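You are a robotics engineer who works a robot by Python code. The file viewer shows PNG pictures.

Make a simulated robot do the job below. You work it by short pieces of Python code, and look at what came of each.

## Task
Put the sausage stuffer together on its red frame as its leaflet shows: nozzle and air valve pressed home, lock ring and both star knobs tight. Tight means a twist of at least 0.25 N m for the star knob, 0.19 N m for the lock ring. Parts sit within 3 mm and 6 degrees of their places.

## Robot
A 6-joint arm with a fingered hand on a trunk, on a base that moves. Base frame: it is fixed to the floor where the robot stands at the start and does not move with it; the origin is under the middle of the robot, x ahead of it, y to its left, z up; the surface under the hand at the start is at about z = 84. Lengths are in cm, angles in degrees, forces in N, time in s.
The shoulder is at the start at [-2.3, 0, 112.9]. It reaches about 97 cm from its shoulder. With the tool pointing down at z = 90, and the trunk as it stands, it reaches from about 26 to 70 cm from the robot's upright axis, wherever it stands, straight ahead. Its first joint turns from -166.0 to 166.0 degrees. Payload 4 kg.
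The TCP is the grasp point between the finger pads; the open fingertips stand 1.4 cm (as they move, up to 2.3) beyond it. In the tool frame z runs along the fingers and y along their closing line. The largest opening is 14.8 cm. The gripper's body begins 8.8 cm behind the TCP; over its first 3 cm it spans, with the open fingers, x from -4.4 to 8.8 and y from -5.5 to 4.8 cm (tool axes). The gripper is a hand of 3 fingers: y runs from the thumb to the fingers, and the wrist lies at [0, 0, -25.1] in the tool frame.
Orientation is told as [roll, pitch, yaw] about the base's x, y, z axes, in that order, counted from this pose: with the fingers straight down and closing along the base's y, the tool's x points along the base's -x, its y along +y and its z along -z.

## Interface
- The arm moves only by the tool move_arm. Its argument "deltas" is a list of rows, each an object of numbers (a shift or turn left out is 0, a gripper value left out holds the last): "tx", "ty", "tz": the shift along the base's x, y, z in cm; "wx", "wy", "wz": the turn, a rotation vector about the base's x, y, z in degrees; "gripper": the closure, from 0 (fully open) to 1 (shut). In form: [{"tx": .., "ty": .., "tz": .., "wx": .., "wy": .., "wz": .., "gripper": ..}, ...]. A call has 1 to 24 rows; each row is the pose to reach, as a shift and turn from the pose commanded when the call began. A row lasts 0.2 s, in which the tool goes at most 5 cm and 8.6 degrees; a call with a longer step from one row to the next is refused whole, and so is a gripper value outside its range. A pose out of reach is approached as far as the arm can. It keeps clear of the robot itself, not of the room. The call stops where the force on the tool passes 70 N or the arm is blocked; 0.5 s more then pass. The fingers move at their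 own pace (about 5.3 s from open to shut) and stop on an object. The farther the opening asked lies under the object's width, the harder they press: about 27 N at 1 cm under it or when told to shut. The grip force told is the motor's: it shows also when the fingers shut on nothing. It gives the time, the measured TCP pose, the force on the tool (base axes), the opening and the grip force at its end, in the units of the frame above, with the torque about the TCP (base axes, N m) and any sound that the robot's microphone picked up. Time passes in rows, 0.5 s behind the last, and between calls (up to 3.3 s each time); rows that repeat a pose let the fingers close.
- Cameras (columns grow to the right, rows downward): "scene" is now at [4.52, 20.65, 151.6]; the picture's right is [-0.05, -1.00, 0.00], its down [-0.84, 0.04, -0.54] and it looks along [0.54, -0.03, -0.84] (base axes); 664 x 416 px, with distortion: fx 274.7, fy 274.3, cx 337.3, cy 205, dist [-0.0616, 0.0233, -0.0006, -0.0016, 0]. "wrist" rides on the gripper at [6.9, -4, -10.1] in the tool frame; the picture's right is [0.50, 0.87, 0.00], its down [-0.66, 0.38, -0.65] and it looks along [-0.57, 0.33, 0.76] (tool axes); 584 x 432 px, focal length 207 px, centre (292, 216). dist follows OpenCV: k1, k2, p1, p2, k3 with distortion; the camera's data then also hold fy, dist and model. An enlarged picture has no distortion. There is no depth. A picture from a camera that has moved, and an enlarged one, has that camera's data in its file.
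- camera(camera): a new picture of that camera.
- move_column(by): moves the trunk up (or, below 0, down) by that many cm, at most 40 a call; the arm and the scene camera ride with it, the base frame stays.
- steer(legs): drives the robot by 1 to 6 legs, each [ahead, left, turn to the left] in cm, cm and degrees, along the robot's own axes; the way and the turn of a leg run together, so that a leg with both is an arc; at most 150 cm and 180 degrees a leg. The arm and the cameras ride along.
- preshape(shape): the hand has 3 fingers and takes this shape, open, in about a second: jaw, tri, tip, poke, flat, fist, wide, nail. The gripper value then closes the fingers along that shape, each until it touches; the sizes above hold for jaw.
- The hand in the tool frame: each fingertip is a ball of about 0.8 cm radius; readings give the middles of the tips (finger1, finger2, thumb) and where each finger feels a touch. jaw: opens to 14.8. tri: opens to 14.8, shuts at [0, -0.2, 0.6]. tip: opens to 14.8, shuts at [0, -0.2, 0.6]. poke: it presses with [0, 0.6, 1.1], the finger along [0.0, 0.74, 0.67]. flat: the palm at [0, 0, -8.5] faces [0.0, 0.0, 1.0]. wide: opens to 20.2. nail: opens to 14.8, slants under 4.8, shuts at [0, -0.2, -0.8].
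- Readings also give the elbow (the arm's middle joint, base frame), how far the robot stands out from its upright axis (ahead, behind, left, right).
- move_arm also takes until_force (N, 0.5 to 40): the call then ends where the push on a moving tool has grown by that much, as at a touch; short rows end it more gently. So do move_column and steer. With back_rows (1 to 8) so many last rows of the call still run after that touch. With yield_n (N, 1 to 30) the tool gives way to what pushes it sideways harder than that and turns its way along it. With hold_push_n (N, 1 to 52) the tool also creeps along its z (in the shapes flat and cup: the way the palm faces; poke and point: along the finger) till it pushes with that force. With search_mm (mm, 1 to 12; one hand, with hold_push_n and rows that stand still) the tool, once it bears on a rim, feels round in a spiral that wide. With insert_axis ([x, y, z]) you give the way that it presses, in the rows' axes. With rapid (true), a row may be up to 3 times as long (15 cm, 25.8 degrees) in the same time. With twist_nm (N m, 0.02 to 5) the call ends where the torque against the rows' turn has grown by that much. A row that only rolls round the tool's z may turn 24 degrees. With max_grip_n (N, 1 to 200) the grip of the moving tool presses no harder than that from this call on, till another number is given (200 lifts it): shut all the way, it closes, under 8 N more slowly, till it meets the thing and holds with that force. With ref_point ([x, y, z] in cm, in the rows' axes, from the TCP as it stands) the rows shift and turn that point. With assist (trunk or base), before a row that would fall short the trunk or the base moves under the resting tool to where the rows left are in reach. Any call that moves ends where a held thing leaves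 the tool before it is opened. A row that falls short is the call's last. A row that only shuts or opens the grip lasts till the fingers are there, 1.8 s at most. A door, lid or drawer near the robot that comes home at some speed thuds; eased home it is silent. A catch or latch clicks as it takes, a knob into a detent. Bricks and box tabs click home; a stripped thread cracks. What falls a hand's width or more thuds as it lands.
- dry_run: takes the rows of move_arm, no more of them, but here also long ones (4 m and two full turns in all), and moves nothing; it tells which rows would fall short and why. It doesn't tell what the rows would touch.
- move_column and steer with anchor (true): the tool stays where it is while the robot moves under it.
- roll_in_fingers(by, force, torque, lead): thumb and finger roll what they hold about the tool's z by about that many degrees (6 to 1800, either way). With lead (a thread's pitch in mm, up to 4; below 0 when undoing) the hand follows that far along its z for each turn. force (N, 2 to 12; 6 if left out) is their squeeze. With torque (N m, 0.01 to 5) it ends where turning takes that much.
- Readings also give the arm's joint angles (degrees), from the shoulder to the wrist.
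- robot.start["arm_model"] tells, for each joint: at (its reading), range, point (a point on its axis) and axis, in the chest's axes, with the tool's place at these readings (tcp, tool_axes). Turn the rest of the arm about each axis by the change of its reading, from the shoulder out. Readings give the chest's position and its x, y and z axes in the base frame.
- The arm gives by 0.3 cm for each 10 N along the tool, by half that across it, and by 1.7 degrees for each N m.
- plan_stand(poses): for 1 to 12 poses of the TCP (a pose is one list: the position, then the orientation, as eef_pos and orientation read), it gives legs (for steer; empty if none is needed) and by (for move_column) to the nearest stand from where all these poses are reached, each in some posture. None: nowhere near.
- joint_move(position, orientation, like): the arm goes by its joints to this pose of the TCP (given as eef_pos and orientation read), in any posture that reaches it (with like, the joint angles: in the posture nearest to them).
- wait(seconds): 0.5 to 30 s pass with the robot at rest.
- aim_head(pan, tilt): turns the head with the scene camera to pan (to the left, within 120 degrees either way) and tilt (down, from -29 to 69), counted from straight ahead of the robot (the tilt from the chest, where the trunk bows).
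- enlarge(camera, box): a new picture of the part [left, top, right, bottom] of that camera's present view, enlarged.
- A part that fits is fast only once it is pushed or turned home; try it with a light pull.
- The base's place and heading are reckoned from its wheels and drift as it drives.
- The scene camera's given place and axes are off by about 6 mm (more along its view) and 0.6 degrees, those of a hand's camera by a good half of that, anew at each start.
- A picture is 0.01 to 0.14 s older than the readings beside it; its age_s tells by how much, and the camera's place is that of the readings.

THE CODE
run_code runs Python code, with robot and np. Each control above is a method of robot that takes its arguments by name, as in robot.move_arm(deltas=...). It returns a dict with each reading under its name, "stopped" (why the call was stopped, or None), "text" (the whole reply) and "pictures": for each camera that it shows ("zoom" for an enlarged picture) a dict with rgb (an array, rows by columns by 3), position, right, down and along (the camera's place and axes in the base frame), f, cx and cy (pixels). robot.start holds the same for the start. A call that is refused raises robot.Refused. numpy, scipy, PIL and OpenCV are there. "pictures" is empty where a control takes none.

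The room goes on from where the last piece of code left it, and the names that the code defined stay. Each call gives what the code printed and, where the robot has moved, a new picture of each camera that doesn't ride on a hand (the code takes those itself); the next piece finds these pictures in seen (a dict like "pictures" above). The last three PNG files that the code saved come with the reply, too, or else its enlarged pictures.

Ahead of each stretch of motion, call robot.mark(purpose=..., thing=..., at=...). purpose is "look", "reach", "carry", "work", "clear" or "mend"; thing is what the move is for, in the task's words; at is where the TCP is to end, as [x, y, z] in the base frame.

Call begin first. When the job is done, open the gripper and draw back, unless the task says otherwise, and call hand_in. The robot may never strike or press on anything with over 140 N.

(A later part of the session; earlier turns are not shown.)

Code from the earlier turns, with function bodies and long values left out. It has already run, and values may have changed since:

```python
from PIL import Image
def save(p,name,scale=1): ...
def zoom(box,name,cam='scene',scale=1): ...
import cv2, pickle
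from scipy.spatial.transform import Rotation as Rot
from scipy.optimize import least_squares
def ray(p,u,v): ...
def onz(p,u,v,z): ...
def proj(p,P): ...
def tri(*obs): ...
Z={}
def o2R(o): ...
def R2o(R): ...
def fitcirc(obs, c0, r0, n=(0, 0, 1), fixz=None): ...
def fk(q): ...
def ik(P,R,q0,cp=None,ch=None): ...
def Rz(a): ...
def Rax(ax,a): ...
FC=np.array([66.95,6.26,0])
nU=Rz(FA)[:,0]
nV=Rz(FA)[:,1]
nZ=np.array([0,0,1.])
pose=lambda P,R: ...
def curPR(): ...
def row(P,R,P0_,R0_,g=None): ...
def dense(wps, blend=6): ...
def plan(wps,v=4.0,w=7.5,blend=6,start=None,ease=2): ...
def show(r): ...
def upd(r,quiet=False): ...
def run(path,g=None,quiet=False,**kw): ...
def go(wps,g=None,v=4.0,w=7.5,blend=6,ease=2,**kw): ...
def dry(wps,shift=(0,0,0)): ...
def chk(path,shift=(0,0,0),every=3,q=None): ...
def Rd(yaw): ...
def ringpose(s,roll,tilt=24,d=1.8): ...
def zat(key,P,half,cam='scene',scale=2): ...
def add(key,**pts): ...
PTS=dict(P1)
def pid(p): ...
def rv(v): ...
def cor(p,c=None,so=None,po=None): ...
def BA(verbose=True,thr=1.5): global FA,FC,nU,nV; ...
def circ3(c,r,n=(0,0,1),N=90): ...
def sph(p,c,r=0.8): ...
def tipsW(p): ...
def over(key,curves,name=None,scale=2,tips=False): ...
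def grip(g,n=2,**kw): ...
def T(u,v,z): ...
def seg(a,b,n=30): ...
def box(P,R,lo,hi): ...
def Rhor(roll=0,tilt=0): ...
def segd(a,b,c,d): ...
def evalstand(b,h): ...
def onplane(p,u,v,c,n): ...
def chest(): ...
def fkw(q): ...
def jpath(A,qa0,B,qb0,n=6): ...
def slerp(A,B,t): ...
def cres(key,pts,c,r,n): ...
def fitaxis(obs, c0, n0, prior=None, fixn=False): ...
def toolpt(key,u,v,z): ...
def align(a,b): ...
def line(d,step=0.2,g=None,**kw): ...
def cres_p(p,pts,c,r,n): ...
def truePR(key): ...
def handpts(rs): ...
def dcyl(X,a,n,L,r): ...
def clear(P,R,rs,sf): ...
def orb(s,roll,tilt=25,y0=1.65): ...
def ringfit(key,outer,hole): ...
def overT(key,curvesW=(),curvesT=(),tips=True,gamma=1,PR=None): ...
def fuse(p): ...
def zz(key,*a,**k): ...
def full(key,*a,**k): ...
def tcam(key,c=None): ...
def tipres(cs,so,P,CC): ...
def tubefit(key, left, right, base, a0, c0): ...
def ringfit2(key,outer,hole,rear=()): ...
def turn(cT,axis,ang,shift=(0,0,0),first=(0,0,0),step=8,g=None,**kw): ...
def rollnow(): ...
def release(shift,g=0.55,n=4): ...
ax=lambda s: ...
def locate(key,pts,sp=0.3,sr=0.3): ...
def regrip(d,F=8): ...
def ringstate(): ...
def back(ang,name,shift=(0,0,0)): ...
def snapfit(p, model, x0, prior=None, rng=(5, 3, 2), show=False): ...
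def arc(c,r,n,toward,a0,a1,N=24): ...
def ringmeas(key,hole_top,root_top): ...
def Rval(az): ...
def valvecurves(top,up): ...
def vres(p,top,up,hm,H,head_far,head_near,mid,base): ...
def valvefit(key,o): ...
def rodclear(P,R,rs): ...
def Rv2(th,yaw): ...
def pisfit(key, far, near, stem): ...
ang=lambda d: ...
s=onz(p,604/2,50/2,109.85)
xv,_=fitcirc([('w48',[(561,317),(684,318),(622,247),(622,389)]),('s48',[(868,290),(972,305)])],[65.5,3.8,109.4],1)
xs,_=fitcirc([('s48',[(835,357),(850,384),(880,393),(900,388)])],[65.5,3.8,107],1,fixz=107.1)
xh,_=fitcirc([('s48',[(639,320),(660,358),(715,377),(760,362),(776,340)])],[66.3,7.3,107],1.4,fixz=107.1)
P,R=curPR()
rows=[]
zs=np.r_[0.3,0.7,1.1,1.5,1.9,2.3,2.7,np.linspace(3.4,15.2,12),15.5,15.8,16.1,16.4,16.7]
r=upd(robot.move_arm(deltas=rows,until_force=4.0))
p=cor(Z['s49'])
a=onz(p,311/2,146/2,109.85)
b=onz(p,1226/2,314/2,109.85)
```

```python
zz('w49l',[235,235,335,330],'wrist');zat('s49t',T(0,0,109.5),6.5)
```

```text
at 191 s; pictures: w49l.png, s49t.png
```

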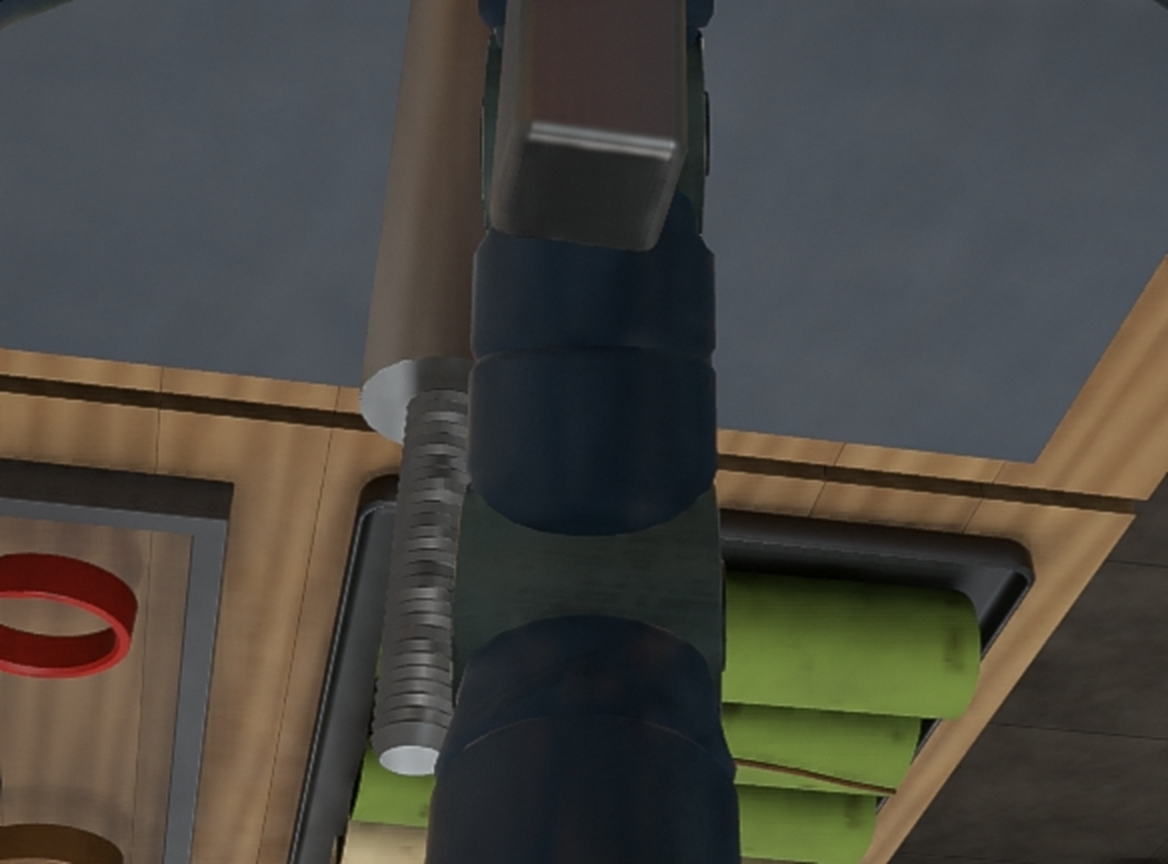

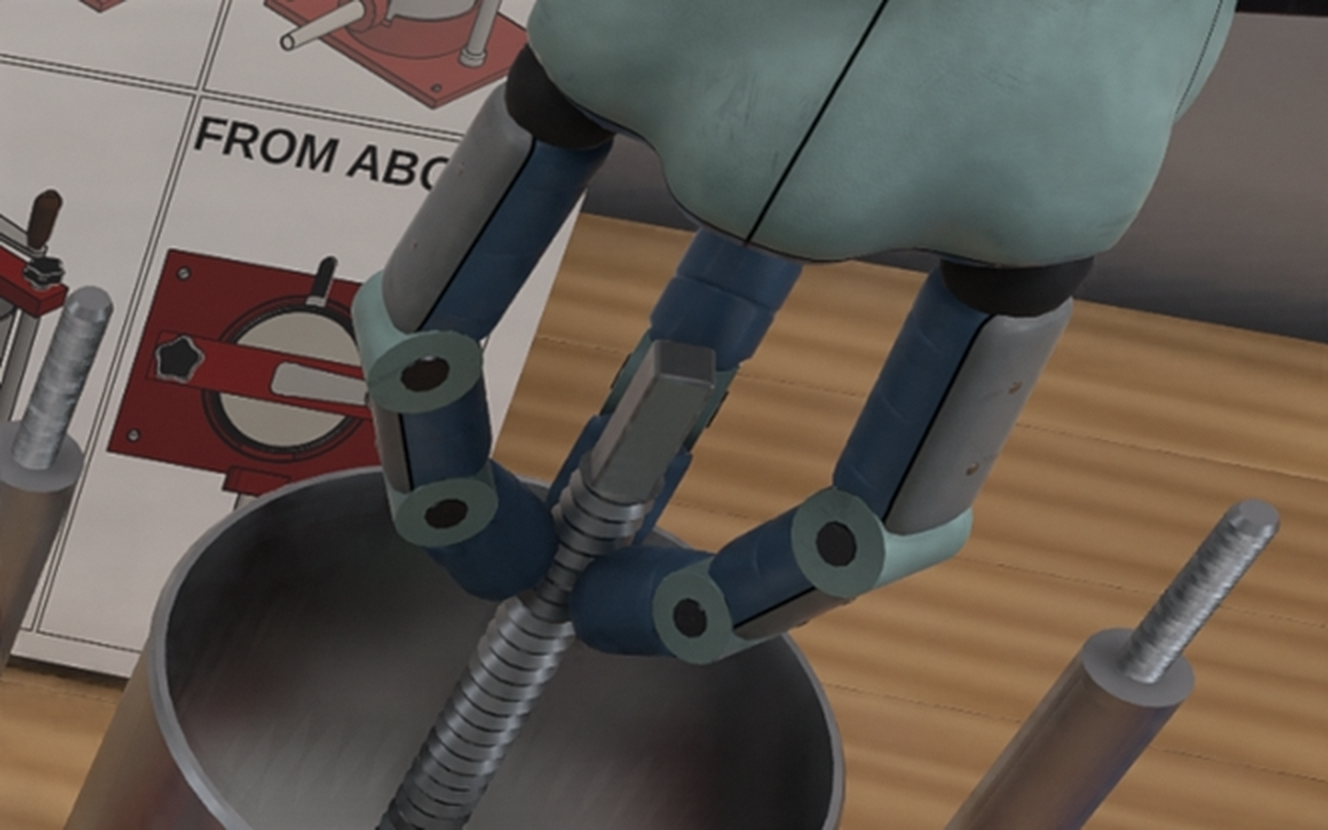

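```python
def rayfit(rays):
    A=np.zeros((3,3));b=np.zeros(3)
    for o,d in rays:
        d=d/np.linalg.norm(d);M=np.eye(3)-np.outer(d,d);A+=M;b+=M@o
    X=np.linalg.solve(A,b);return X,[round(float(np.linalg.norm(np.cross(X-o,d/np.linalg.norm(d)))),3) for o,d in rays]
def wray(key,u,v,PR):
    o,d=ray(tcam(key),u/2,v/2);return PR[0]+PR[1]@o,PR[1]@d
def sray(key,u,v): return ray(cor(Z[key]),u/2,v/2)
def uvz(X): return np.round([(X-FC)@nU,(X-FC)@nV,X[2]],2)
# centres of the right stud top and shoulder from their outlines
P,R=curPR();t=tcam('w49r')
def cfitT(t,pts,z):
    X=np.array([onz(t,u/2,v/2,z) for u,v in pts]);s=least_squares(lambda x:np.hypot(*(X[:,:2]-x[:2]).T)-x[2],np.r_[X[:,:2].mean(0),1]);return np.r_[s.x[:2],z],s.x[2]
c1,r1=cfitT(t,[(830,2),(826,55),(835,110),(860,150),(895,171),(935,171),(972,153),(1005,112),(1028,62),(1038,5)],P[2]-109.87)
c2,r2=cfitT(t,[(563,2),(541,80),(536,165),(549,250),(578,318),(622,369),(678,396),(740,398),(800,378),(856,332),(900,272),(920,220)],P[2]-106.3);print(c1,r1,c2,r2)
PR=locate('w49r',[('w49r','studR',proj(t,c1)[0]*2),('w49r','shoulderR',proj(t,c2)[0]*2),('w49r','screwFR',(1022,247)),('w49l','studL',(409,760))]);print(PR[0],R2o(PR[1]))
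for nm,w_,s_ in [('rod',('w49l',585,193),(686,362)),('L',('w49l',409,760),(91,298)),('R',('w49r',*(proj(t,c1)[0]*2)),(1256,514))]:
    X,e=rayfit([wray(*w_,PR),sray('s49t',*s_)]);print(nm,X,uvz(X),e)
```

```text
[ 8.537 -2.743 -2.76 ] 0.30152803569255693 [ 8.53  -2.761  0.81 ] 0.8984958473555612
locate [ 0.216 -0.13   0.054  0.131 -0.064  0.064] [-2.5  2.4  4.1 -4.6 -1.5  1.2  0.4  1. ]
[ 66.636   6.95  107.164] [ 0.228 -0.043 52.864]
rod [ 66.642   7.111 110.732] [  0.09  -0.07 110.73] [0.02, 0.02]
L [ 69.491  15.93  109.903] [  0.02   9.2  109.9 ] [0.017, 0.017]
R [ 63.686  -1.507 109.901] [ -0.    -9.18 109.9 ] [0.017, 0.017]
at 191 s; pictures: none, as the robot has not moved
```

```python
def cfitW(key,pts,z,PR):
    X=[]
    for u,v in pts:
        o,d=wray(key,u,v,PR);X.append(o+d*(z-o[2])/d[2])
    X=np.array(X);s=least_squares(lambda x:np.hypot(*(X[:,:2]-x[:2]).T)-x[2],np.r_[X[:,:2].mean(0),1]);return np.r_[s.x[:2],z],round(s.x[2],3),np.round(s.fun,2)
for z in (90.8,91.1):
    c,r_,e=cfitW('w49',[(366,245),(378,325),(420,404),(490,457),(680,458),(750,400),(793,320),(803,245)],z,PR);print(uvz(c),r_,e)
for z in (102.7,103):
    c,r_,e=cfitW('w49',[(580,111),(450,133),(340,195),(250,305),(221,430),(250,560),(720,138),(830,212),(915,330),(941,440),(920,545)],z,PR);print(uvz(c),r_,e)
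c,r_,e=cfitW('w49',[(568,148),(657,152),(612,196),(580,180),(645,182)],93.2,PR);print(uvz(c),r_,e)
```

```text
[-0.12  0.17 90.8 ] 5.587 [-0.01 -0.02  0.04 -0.01  0.01 -0.03  0.    0.02]
[-0.1   0.07 91.1 ] 5.523 [-0.01 -0.02  0.04 -0.01  0.01 -0.03  0.    0.02]
[ -0.09  -0.   102.7 ] 5.8 [ 0.02  0.01 -0.01  0.02  0.01 -0.02  0.01 -0.05 -0.03  0.04  0.01]
[ -0.06  -0.17 103.  ] 5.681 [ 0.02  0.01 -0.01  0.02  0.01 -0.02  0.01 -0.05 -0.03  0.04  0.01]
[-0.02 -3.54 93.2 ] 0.967 [ 0.01 -0.01 -0.01 -0.01  0.02]
at 191 s; pictures: none, as the robot has not moved
```

```python
p=cor(Z['s48b'])
for n,(u,v) in dict(barF=(607,92),barM=(646,406),barN=(690,766),screwFR=(231,246)).items(): print(n,onz(p,u/2,v/2,PTS[n][2]),PTS[n])
for pts in ([(586,87),(628,96),(602,75),(612,109)],[(610,396),(683,416),(632,375),(660,437)],[(666,760),(715,774),(682,743),(700,789)]): print(fitcirc([('s48b',pts)],onz(p,pts[0][0]/2+10,pts[0][1]/2,86.14),.5,fixz=86.14))
bA=(PTS['barF']-PTS['barN']);bA/=np.linalg.norm(bA);bN=np.cross(nZ,bA);print(ang(bA))
sn=lambda X:np.round([(X-PTS['barM'])@bA,(X-PTS['barM'])@bN,X[2]],2)
for u,v,z in [(521,16,86.14),(679,45,86.14),(485,51,84.05),(606,828,86.14),(790,828,86.14),(790,206,86.15),(805,376,86.15),(757,411,84.05),(741,244,84.05),(920,195,89.5),(935,272,89.5)]: print(u,v,sn(onz(p,u/2,v/2,z)))
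P,R=curPR();RB=Rd(ang(bA)-360);PB=PTS['barM']+0.8*bN
wps=[(P+[0,0,6.5],R),(np.array([54.5,-4.0,114.5]),Rd(15)),(np.r_[PB[:2],100],Rd(-8)),(np.r_[PB[:2],89.5],RB)]
path=plan(wps,v=3.5,blend=4);chk(path)
def postclear(P,R,rs):
    H_=handpts(rs);H_=np.vstack([H_,[7.3,-4.2,-10.8,2.7],[0,0,-12,5.5]]);X=P+H_[:,:3]@R.T
    return np.round([ (dcyl(X,np.r_[c[:2],84],nZ,h-84,r)-H_[:,3]).min() for c,h,r in [(PTS['studL'],109.9,.9),(PTS['studR'],109.9,.9),(FC,110.7,.7),(FC,102.8,6.1)]],1)
for p_,r_ in path: print(np.round(p_,1),round(R2o(r_)[2]),postclear(p_,r_,[4.4]*3),postclear(p_,r_,[2.4]*3))
```

```text
barF [ 60.18  -11.422  86.138] [ 60.181 -11.451  86.138]
barM [51.359 -8.916 86.136] [51.351 -8.933 86.136]
barN [42.531 -6.389 86.137] [42.523 -6.399 86.137]
screwFR [56.689 -0.898 84.976] [56.713 -0.906 84.976]
(array([ 60.181, -11.421,  86.14 ,   0.517]), array([-0., -0.,  0.,  0.]))
(array([51.363, -8.925, 86.14 ,  0.832]), array([ 0.01,  0.01, -0.01, -0.01]))
(array([42.532, -6.398, 86.14 ,  0.527]), array([-0., -0.,  0.,  0.]))
344.0325683712928
521 16 [11.11  2.01 86.14]
679 45 [11.13 -1.95 86.14]
485 51 [11.32  1.9  84.05]
606 828 [-11.13   2.02  86.14]
790 828 [-10.15  -1.99  86.14]
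790 206 [ 6.7  -4.12 86.15]
805 376 [ 1.76 -3.84 86.15]
757 411 [ 1.78 -3.89 84.05]
741 244 [ 6.7  -4.09 84.05]
920 195 [ 5.39 -5.04 89.5 ]
935 272 [ 3.25 -5.05 89.5 ]
   0 [ 66.4   7.1 108.5] [  14.   16.    0.   93.    2.   63. -157.] 0.0
   3 [ 63.    3.9 113.9] [  19.   10.    0.   93.    3.   70. -152.] 0.0
   6 [ 56.2  -2.5 114.2] [  31.    5.    0.  101.    4.   68. -142.] 0.0
   9 [ 52.9  -6.3 106.4] [  37.    9.    0.  110.    5.   55. -131.] 0.0
   12 [51.6 -8.2 96.4] [  39.   18.    0.  116.    7.   40. -123.] 0.0
   15 [51.6 -8.2 89.5] [  38.   26.    0.  118.    9.   30. -119.] 0.0
[ 66.4   7.1 108.5] 53 [2.2 4.9 2.8 4.3] [3.1 5.1 0.8 4.3]
[ 66.4   7.  111.2] 53 [3.3 5.3 2.7 7. ] [4.4 5.7 0.7 7. ]
[ 65.1   5.8 113.4] 49 [5.7 5.5 2.3 9.2] [6.9 5.6 1.4 9.2]
[ 63.    3.9 113.9] 42 [8.1 3.3 2.3 9.7] [9.3 3.6 2.6 9.7]
[ 60.7   1.8 114. ] 35 [10.7  2.7  3.7  9.8] [12.   2.9  4.9  9.8]
[ 58.4  -0.4 114.2] 27 [13.5  4.2  6.1 10. ] [14.8  4.2  7.2 10.4]
[ 56.2  -2.5 114.2] 20 [16.3  4.9  8.4 10.6] [17.4  5.5  9.7 11.4]
[ 54.5  -4.2 112.7] 13 [18.4  4.8 10.  10.4] [19.1  5.7 11.2 11.6]
[ 53.5  -5.4 109.7] 7 [19.3  4.1 10.8  9.1] [19.9  5.1 11.4 10.4]
[ 52.9  -6.3 106.4] 2 [20.2  4.  11.6  8.3] [20.8  4.6 12.2  9.5]
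[ 52.2  -7.2 103.2] -3 [21.6  4.8 12.9  8.4] [22.1  5.4 13.5  9.2]
[51.8 -7.9 99.8] -8 [22.7  5.5 14.   8.7] [23.2  6.2 14.5  9.2]
[51.6 -8.2 96.4] -11 [23.2  5.9 14.4  9. ] [23.6  6.5 15.   9.6]
[51.6 -8.2 92.9] -13 [23.4  6.  14.6  9.2] [23.6  6.6 15.1  9.7]
[51.6 -8.2 90.6] -15 [23.5  6.  14.7  9.3] [23.6  6.7 15.2  9.8]
[51.6 -8.2 89.5] -16 [23.6  6.1 14.8  9.4] [23.6  6.7 15.3  9.9]
at 191 s; pictures: none, as the robot has not moved
```

```python
P,R=curPR()
r=upd(robot.move_arm(deltas=[{'tz':-0.1},{'tz':-0.2}]))
robot.mark(purpose='clear',thing='piston',at=[66.4,7.1,113.5])
r=grip(0.72,1)
PB=PTS['barM']+0.92*bN-0.15*bA
robot.mark(purpose='reach',thing='crossbar',at=[float(PB[0]),float(PB[1]),85.9])
wps=[(P+[0,0,6.5],R),(np.array([54.5,-4.0,114.5]),Rd(15)),(np.r_[PB[:2],100],Rd(-8)),(np.r_[PB[:2],89.5],RB)]
path=plan(wps,v=3.5,blend=4)
if r['grip_width']>3:
    r=run(path,[0.65,0.55]+[0.43]*(len(path)-2))
    full('w50f','wrist');zat('s50',T(0,0,109.5),6.5);zat('s50b',PTS['barM'],9.5)
```

```text
t: 191.0 | eef_pos: [66.44, 7.08, 107.08] | orientation: [0.1, 0.0, 52.8] | contact_force: [-1.2, 0.5, -0.3] | ft_torque: [0.0, 0.02, 0.03] | grip_width: 0.84 | finger_force: 27.3 | fingertips: [[1.06, 0.56, 0.43], [-1.08, 0.55, 0.47], [0.0, -1.08, 0.45]] | touch: [[0.61, 0.4, 0.55], [-0.6, 0.3, 0.47], [0.01, -0.66, 0.5]] | joint angles: [14.2, 17.1, 0.0, 94.4, 2.2, 61.4, -157.4] | joints allow a turn about the tool's z of: [330.0, -10.0]
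t: 193.2 | eef_pos: [66.43, 7.09, 107.08] | orientation: [0.2, 0.1, 52.9] | contact_force: [0.2, -0.4, 0.3] | mean force: [-0.19, 0.34, -0.41] | ft_torque: [0.0, -0.01, -0.02] | grip_width: 4.3 | finger_force: 0.1 | fingertips: [[2.42, 1.49, 0.63], [-2.44, 1.5, 0.64], [-0.02, -2.95, 0.6]] | joint angles: [14.2, 17.1, 0.0, 94.4, 2.2, 61.5, -157.3] | joints allow a turn about the tool's z of: [330.0, -10.0]
t: 197.0 | eef_pos: [51.69, -8.16, 89.32] | orientation: [-0.4, -0.2, -15.4] | contact_force: [0.1, -0.6, -0.3] | ft_torque: [-0.04, 0.0, -0.01] | grip_width: 8.34 | finger_force: 0.1 | fingertips: [[4.28, 2.51, 0.62], [-4.33, 2.42, 0.59], [-0.01, -5.03, 0.65]] | joint angles: [38.1, 26.4, 0.0, 118.2, 8.5, 29.6, -119.2] | joints allow a turn about the tool's z of: [290.0, -50.0]
at 197 s; pictures: scene, w50f.png, s50.png, s50b.png
```

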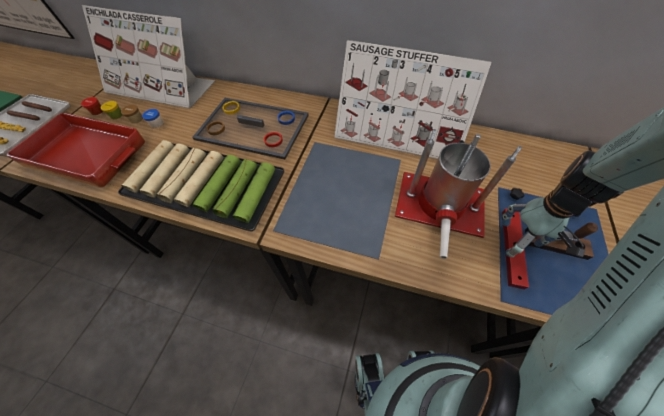

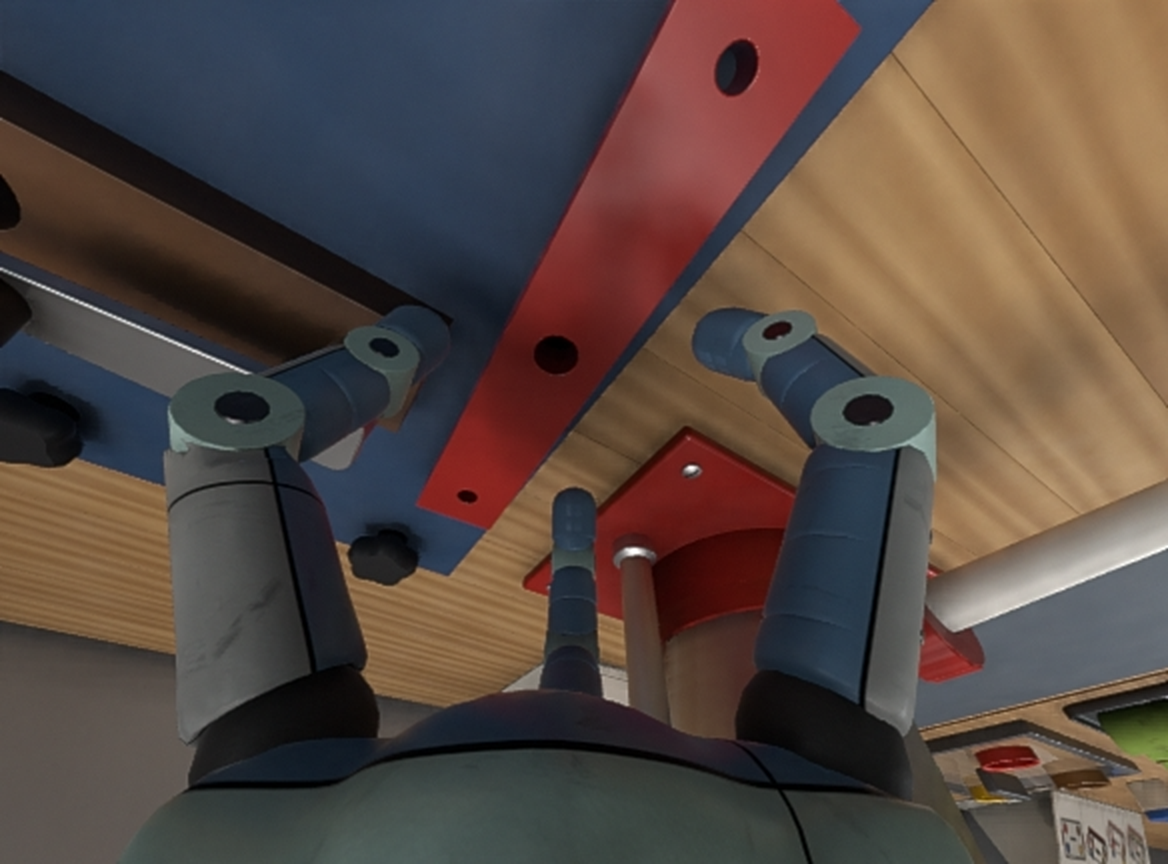

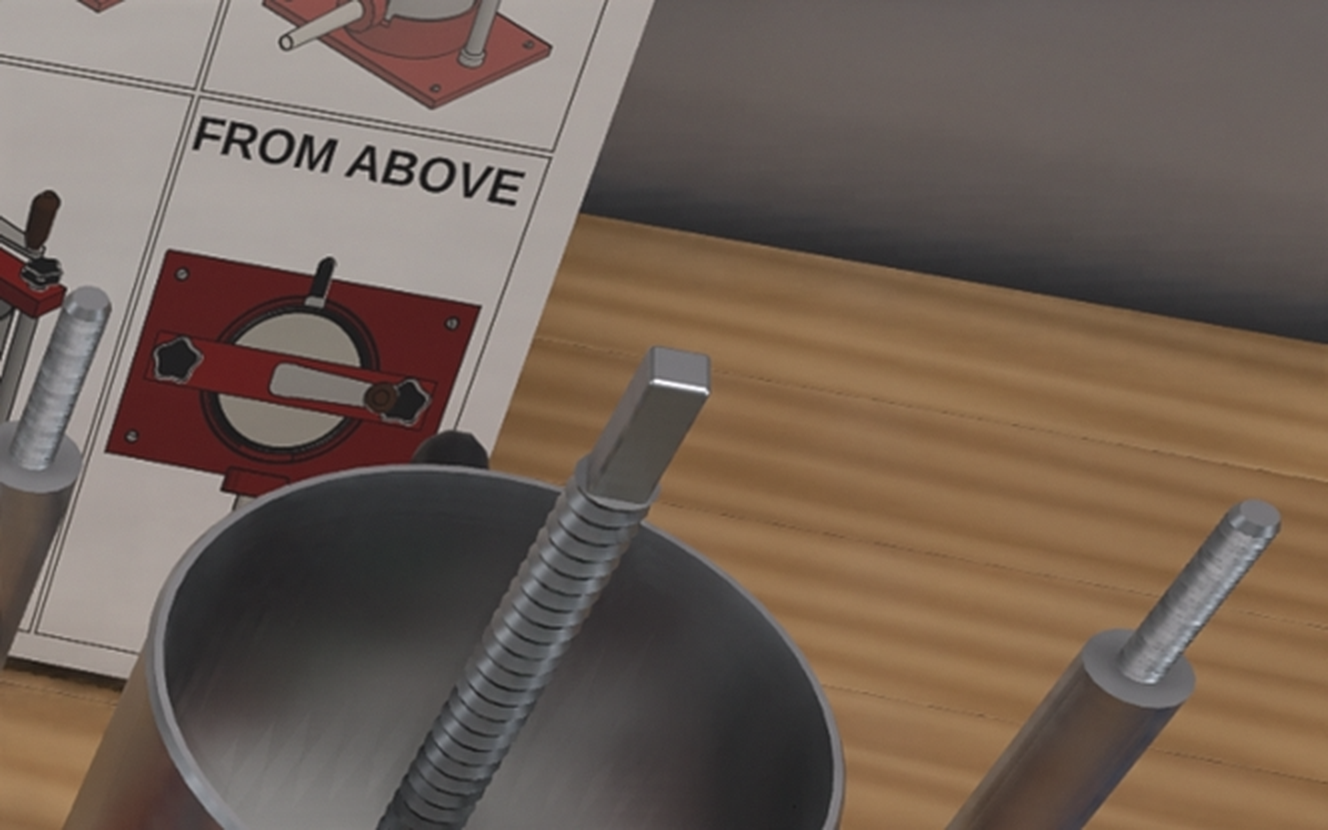

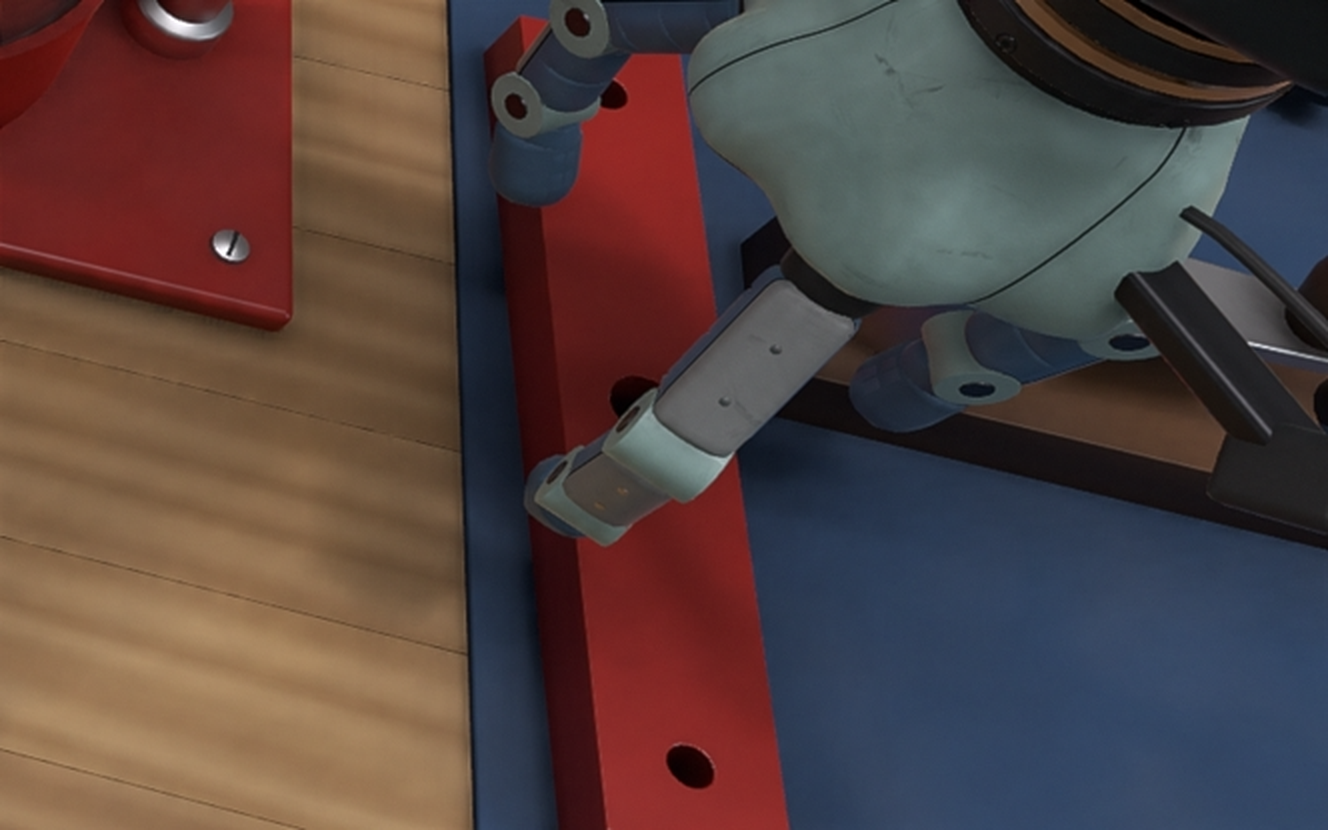

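```python
PR=locate('w50f',[('w50f','barN',(737,68)),('w50f','barM',(556,355)),('w50f','barF',(467,496)),('w50f','screwFR',(691,471))]);print(PR[0],R2o(PR[1]))
for n in ('barN','barM','barF'): print(n,PR[1].T@(PTS[n]-PR[0]))
print(sn(PR[0]))
p=cor(Z['s50']);print(uvz(onz(p,681/2,368/2,110.7)),uvz(onz(p,1256/2,514/2,109.9)),uvz(onz(p,89/2,298/2,109.9)))
zz('w50k',[160,250,225,300],'wrist');zz('w50c',[0,110,200,260],'wrist')
for k in ('w50k','w50c'):
    im=cv2.resize(Z[k]['rgb'],None,fx=2,fy=2,interpolation=cv2.INTER_CUBIC);Image.fromarray((np.clip((im/255.)**.55,0,1)*255).astype(np.uint8)).save(k+'.png')
```

```text
locate [-0.128 -0.015  0.051  0.04  -0.02  -0.045] [ 0.   0.  -0.1 -0.3  0.   0.  -0.   0.3]
[51.562 -8.175 89.371] [ -0.356  -0.209 -15.445]
barN [ 9.198 -0.675  3.204]
barM [ 0.013 -0.766  3.24 ]
barF [-9.169 -0.842  3.271]
[-0.01  0.79 89.37]
[ -0.    -0.01 110.7 ] [  0.01  -9.17 109.9 ] [  0.05   9.21 109.9 ]
at 197 s; pictures: w50k.png, w50c.png
```

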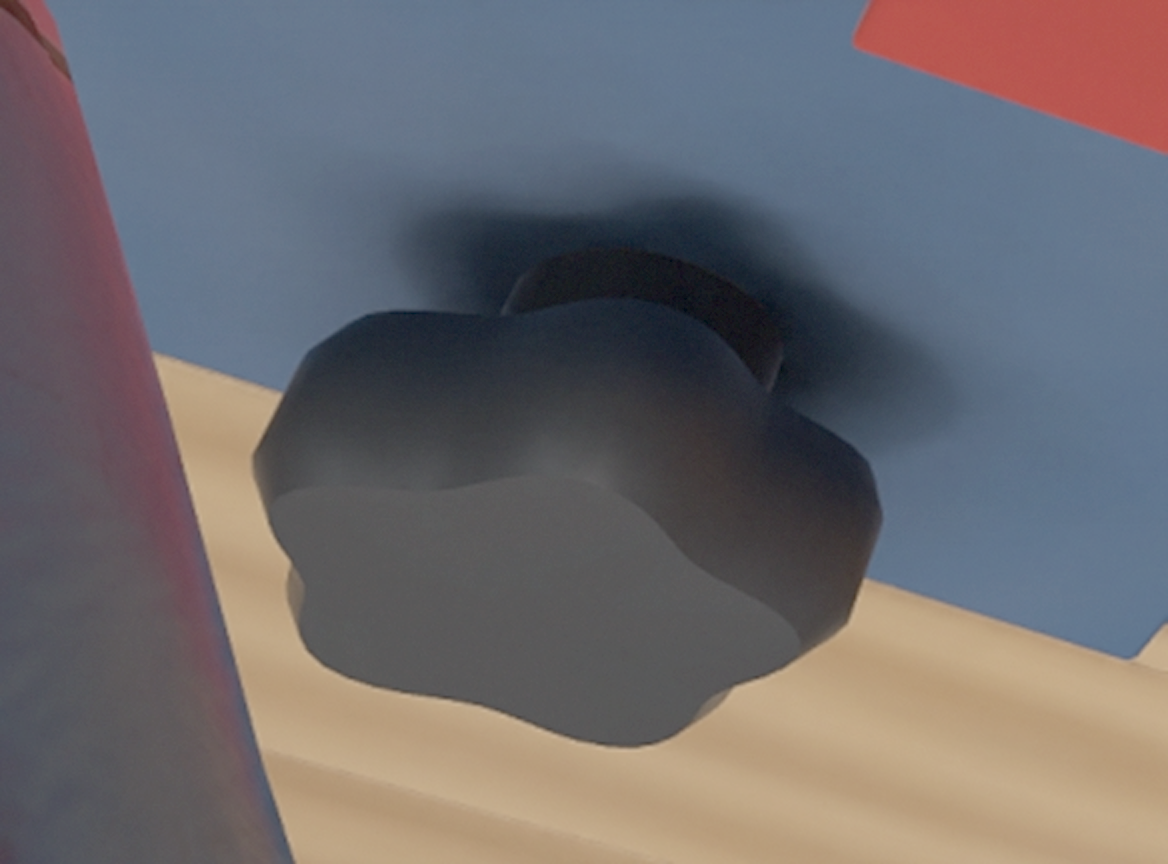

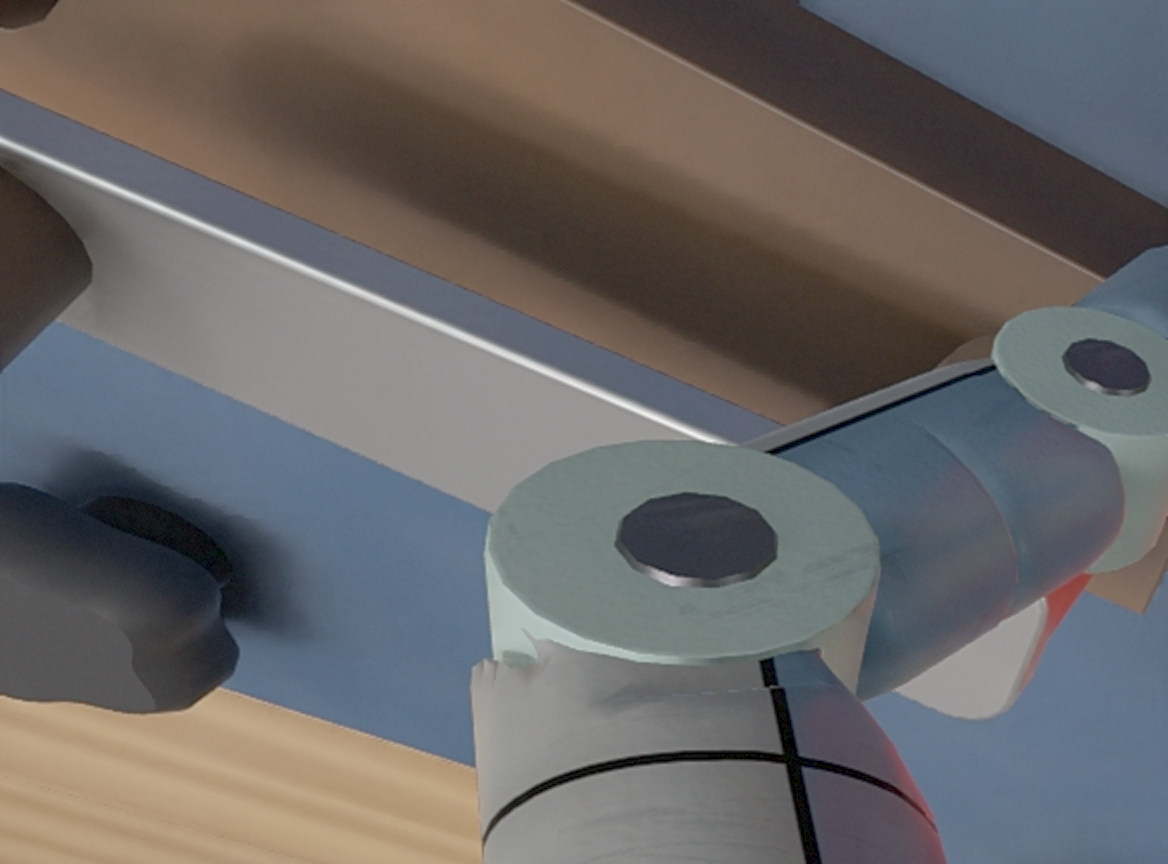

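```python
PR50=PR
P,R=curPR()
r=go([(P-0.12*bA+[0,0,-3.45],RB)],v=1.1,ease=2,g=0.47)
r=grip(1.0,2,max_grip_n=20)
full('w51f','wrist');zat('s51b',PTS['barM'],9.5)
```

```text
t: 198.3 | eef_pos: [51.41, -8.03, 85.86] | orientation: [0.1, -0.1, -16.5] | contact_force: [0.3, -0.1, 0.1] | ft_torque: [0.02, 0.01, -0.02] | grip_width: 7.83 | finger_force: 0.0 | fingertips: [[4.15, 2.35, 0.55], [-3.98, 2.24, 0.62], [0.0, -4.74, 0.58]] | joint angles: [38.0, 30.8, 0.0, 118.2, 10.7, 25.6, -120.3] | joints allow a turn about the tool's z of: [290.0, -50.0]
t: 203.2 | eef_pos: [51.57, -8.03, 85.97] | orientation: [-0.1, 0.0, -16.8] | contact_force: [2.0, -0.2, 1.5] | mean force: [1.99, 1.42, 1.33] | ft_torque: [-0.12, 0.04, -0.09] | grip_width: 3.93 | finger_force: 19.9 | fingertips: [[1.32, 1.08, 0.09], [-0.03, 1.14, 0.51], [0.03, -3.91, 0.57]] | touch: [[1.18, 0.51, 0.22], [0.12, 0.59, 0.38], [0.07, -3.36, 0.6]] | joint angles: [37.9, 30.7, 0.0, 118.3, 10.4, 25.5, -119.7] | joints allow a turn about the tool's z of: [290.0, -50.0]
at 203 s; pictures: scene, w51f.png, s51b.png
```

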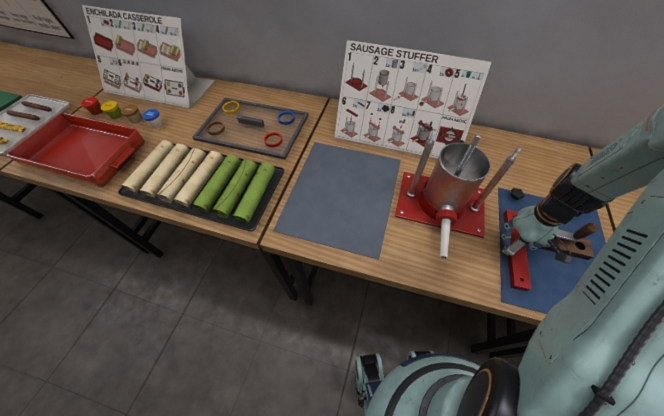

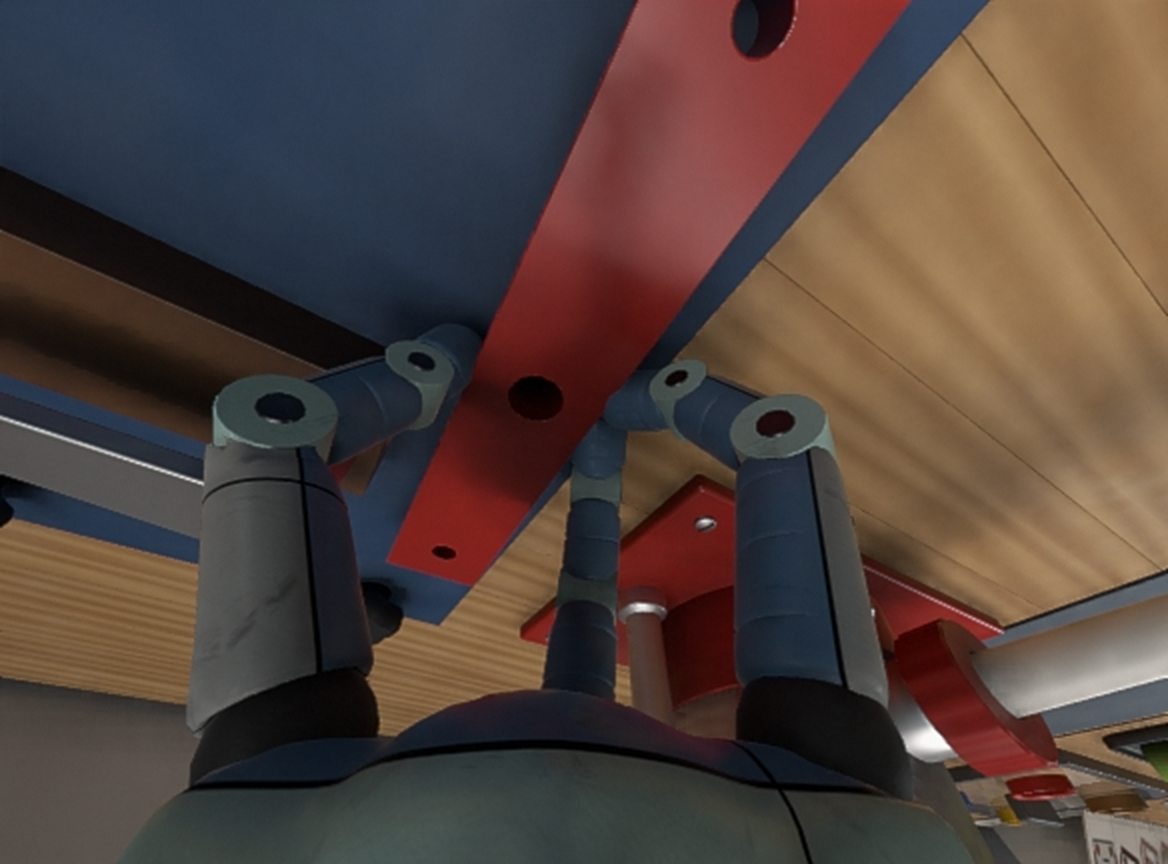

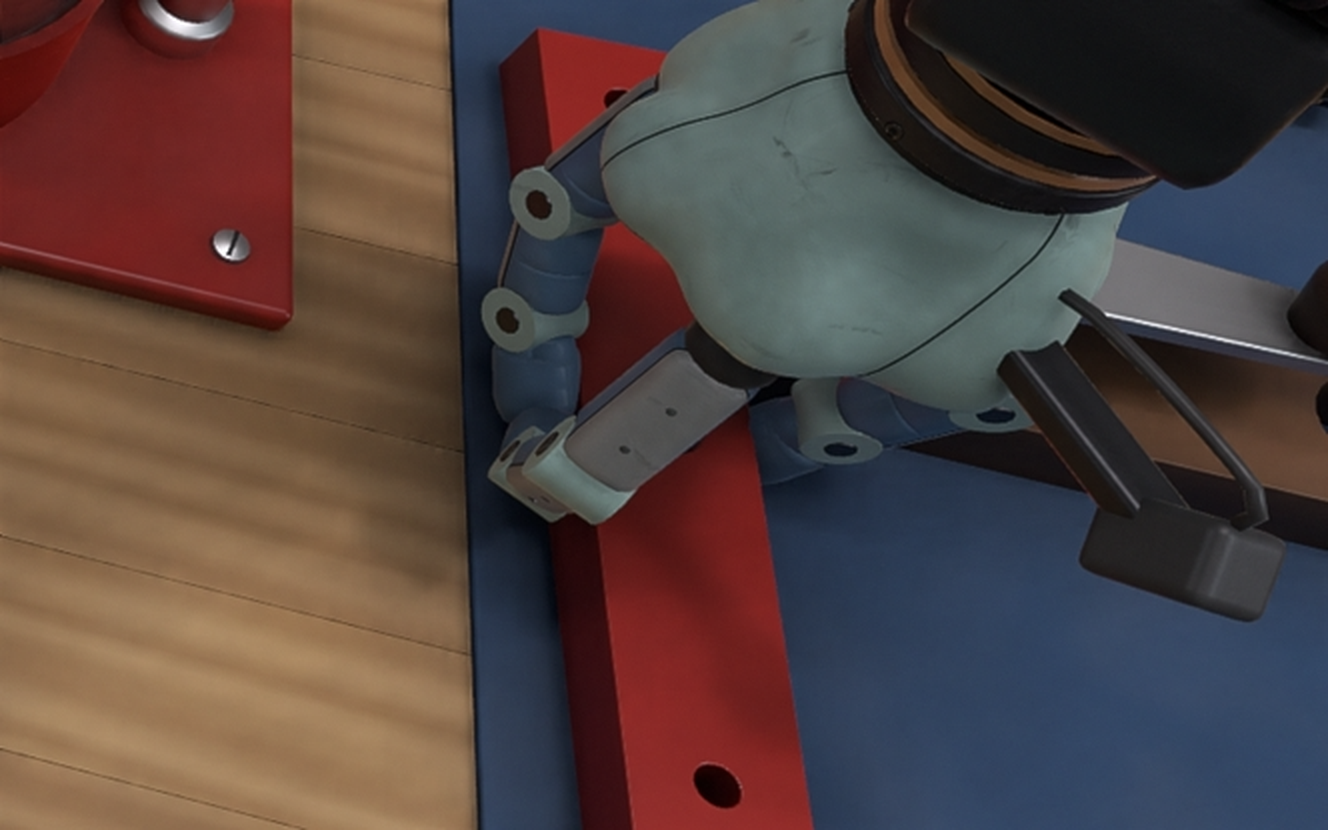

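```python
robot.mark(purpose='carry',thing='crossbar',at=[67.9,6.8,108.2])
r=upd(robot.move_arm(deltas=[{'tz':z} for z in (0.3,0.8,1.6,2.5,3.0)]))
full('w52f','wrist');zat('s52b',PTS['barM']+[0,0,3],12)
```

```text
t: 204.6 | eef_pos: [51.38, -8.03, 89.1] | orientation: [0.3, -0.1, -16.5] | contact_force: [-0.9, -0.4, -3.9] | ft_torque: [0.04, -0.05, -0.02] | grip_width: 4.11 | finger_force: 20.3 | fingertips: [[1.56, 0.79, 0.11], [0.07, 0.78, 0.42], [0.0, -4.06, 0.59]] | touch: [[1.42, 0.25, 0.47], [0.09, 0.37, 0.48], [0.04, -3.75, 0.63]] | joint angles: [38.4, 26.7, 0.0, 118.3, 9.7, 29.6, -119.5] | joints allow a turn about the tool's z of: [290.0, -50.0]
at 205 s; pictures: scene, w52f.png, s52b.png
```

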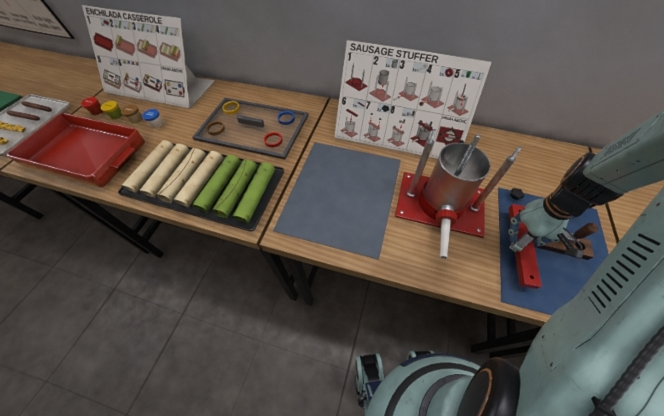

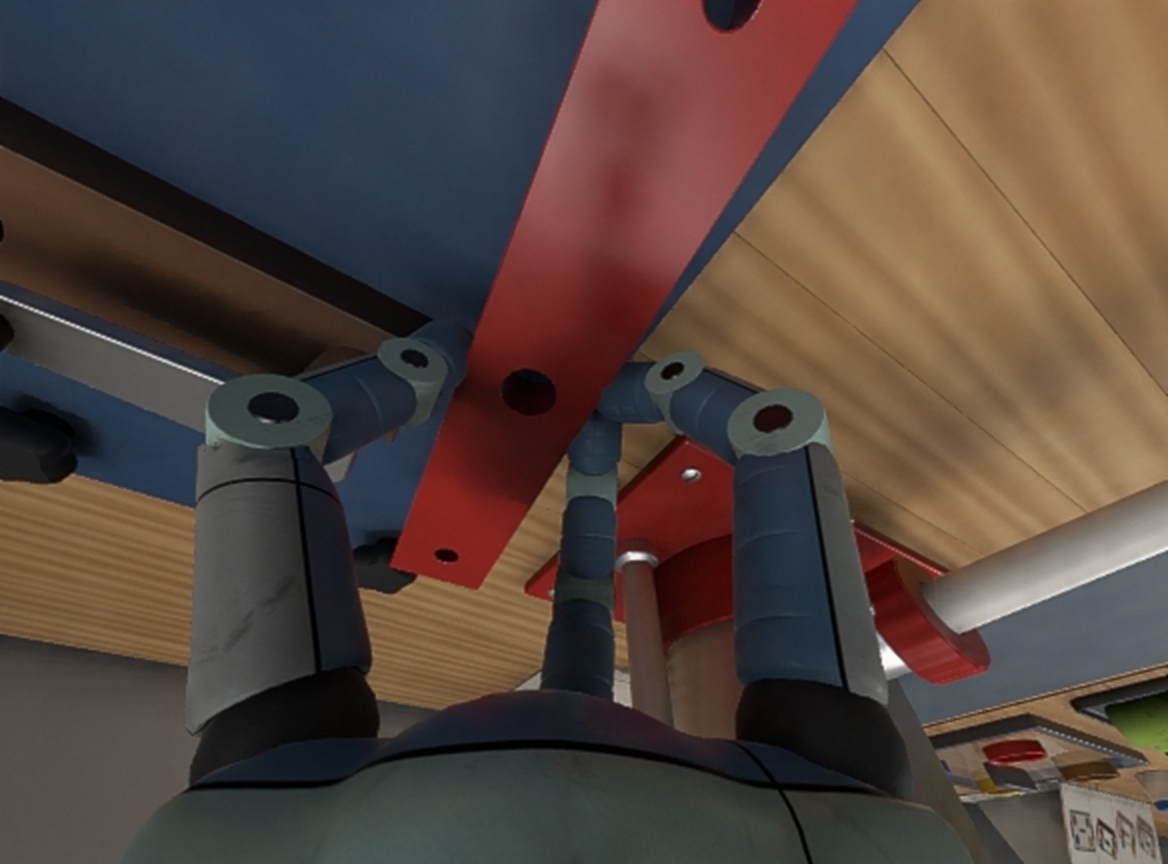

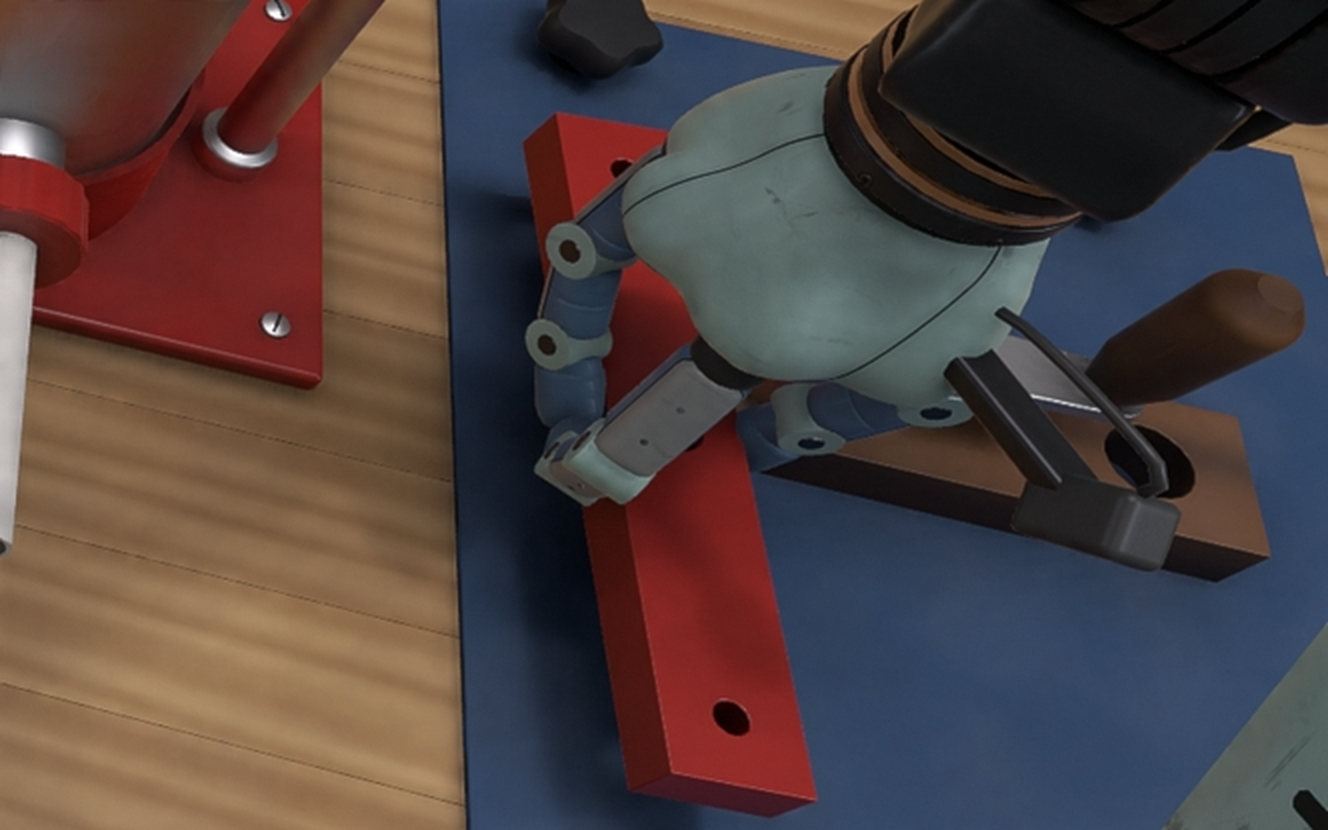

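```python
BL,BW,BH,BS=11.12,1.99,2.09,9.185
def lres(p,A,B,pts):
    a,b=proj(p,np.array([A,B]));t=(b-a)/np.linalg.norm(b-a);q=np.array(pts,float)/2-a;return t[0]*q[:,1]-t[1]*q[:,0]
def barres(p,c,Rb,pts=(),lines=(),circs=()):
    W=lambda x:c+Rb@np.array(x,float);r=[]
    for x,uv in pts: r.append(proj(p,W(x))[0]-np.array(uv)/2)
    for a,b,uv in lines: r.append(lres(p,W(a),W(b),uv))
    for x,rad,uv in circs: r.append(cres_p(p,uv,W(x),rad,Rb[:,2]))
    return np.concatenate(r)
def fitbody(views,c0,R0):
    f=lambda x:np.concatenate([barres(p,c0+x[:3],rv(x[3:])@R0,**o) for p,o in views])
    s=least_squares(f,np.zeros(6));print('res',np.round(s.fun,1));return c0+s.x[:3],rv(s.x[3:])@R0
rvec=lambda M:np.round(np.degrees(Rot.from_matrix(M).as_rotvec()),2)
oW=dict(pts=[((0,0,0),(529,391)),((-BS,0,0),(447,555)),((-BL,-BW,0),(391,569)),((-BL,BW,0),(478,590))],lines=[((-9,-BW,0),(9,-BW,0),[(598,1),(470,355)]),((-9,BW,0),(9,BW,0),[(858,1),(650,332)])],circs=[((BS,0,0),.52,[(703,1),(711,23),(727,31),(749,21),(763,1)])])
cT,RbT=fitbody([(tcam('w52f'),oW)],np.array([0,-1.5,-.3]),np.eye(3));print(cT,rvec(RbT))
oW1=dict(pts=[((0,0,0),(536,398)),((-BS,0,0),(444,552)),((-BL,-BW,0),(387,562)),((-BL,BW,0),(473,586))],lines=[((-9,-BW,0),(9,-BW,0),[(637,1),(487,337)]),((-9,BW,0),(9,BW,0),[(912,1),(650,350)])],circs=[((BS,0,0),.52,[(731,25),(755,59),(785,38),(797,5)])])
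c1,R1_=fitbody([(tcam('w51f'),oW1)],np.array([0,-1.5,-.3]),np.eye(3));print(c1,rvec(R1_))
P,R=curPR()
oS=dict(pts=[((-BL,BW,0),(557,113)),((BL,BW,0),(672,773)),((BL,-BW,0),(817,799)),((-BL,BW,BH),(524,143)),((BL,BW,BH),(628,790)),((BL,-BW,BH),(773,816)),((BS,0,0),(731,717))])
cW,RbW=fitbody([(cor(Z['s52b']),oS)],P,R);print(cW,R2o(RbW),R.T@(cW-P),rvec(R.T@RbW))
```

```text
res [ 0.7  1.   0.3  0.7 -0.2 -0.9  0.6  0.3 -0.4  0.6 -0.3  1.8 -0.3 -0.2  0.1  0.1 -0.5]
[ 0.287 -1.564 -0.101] [-1.39 -1.3  -3.63]
res [-0.1  0.5  0.1  0.3 -0.3 -0.6  0.3  0.  -0.   0.1  0.3 -0.1 -0.6 -0.2  0.3 -0.5]
[ 0.205 -1.339 -0.142] [-1.31  0.12 -1.14]
res [ 0.2 -0.2 -0.7 -0.1  0.8 -0.5 -0.1  0.3  0.1  0.3 -0.7 -0.3  0.4  0.7]
[50.819 -9.857 88.777] [  0.389  -2.176 -12.447] [ 0.019 -1.913  0.313] [-0.17 -2.05 -4.07]
at 205 s; pictures: none, as the robot has not moved
```

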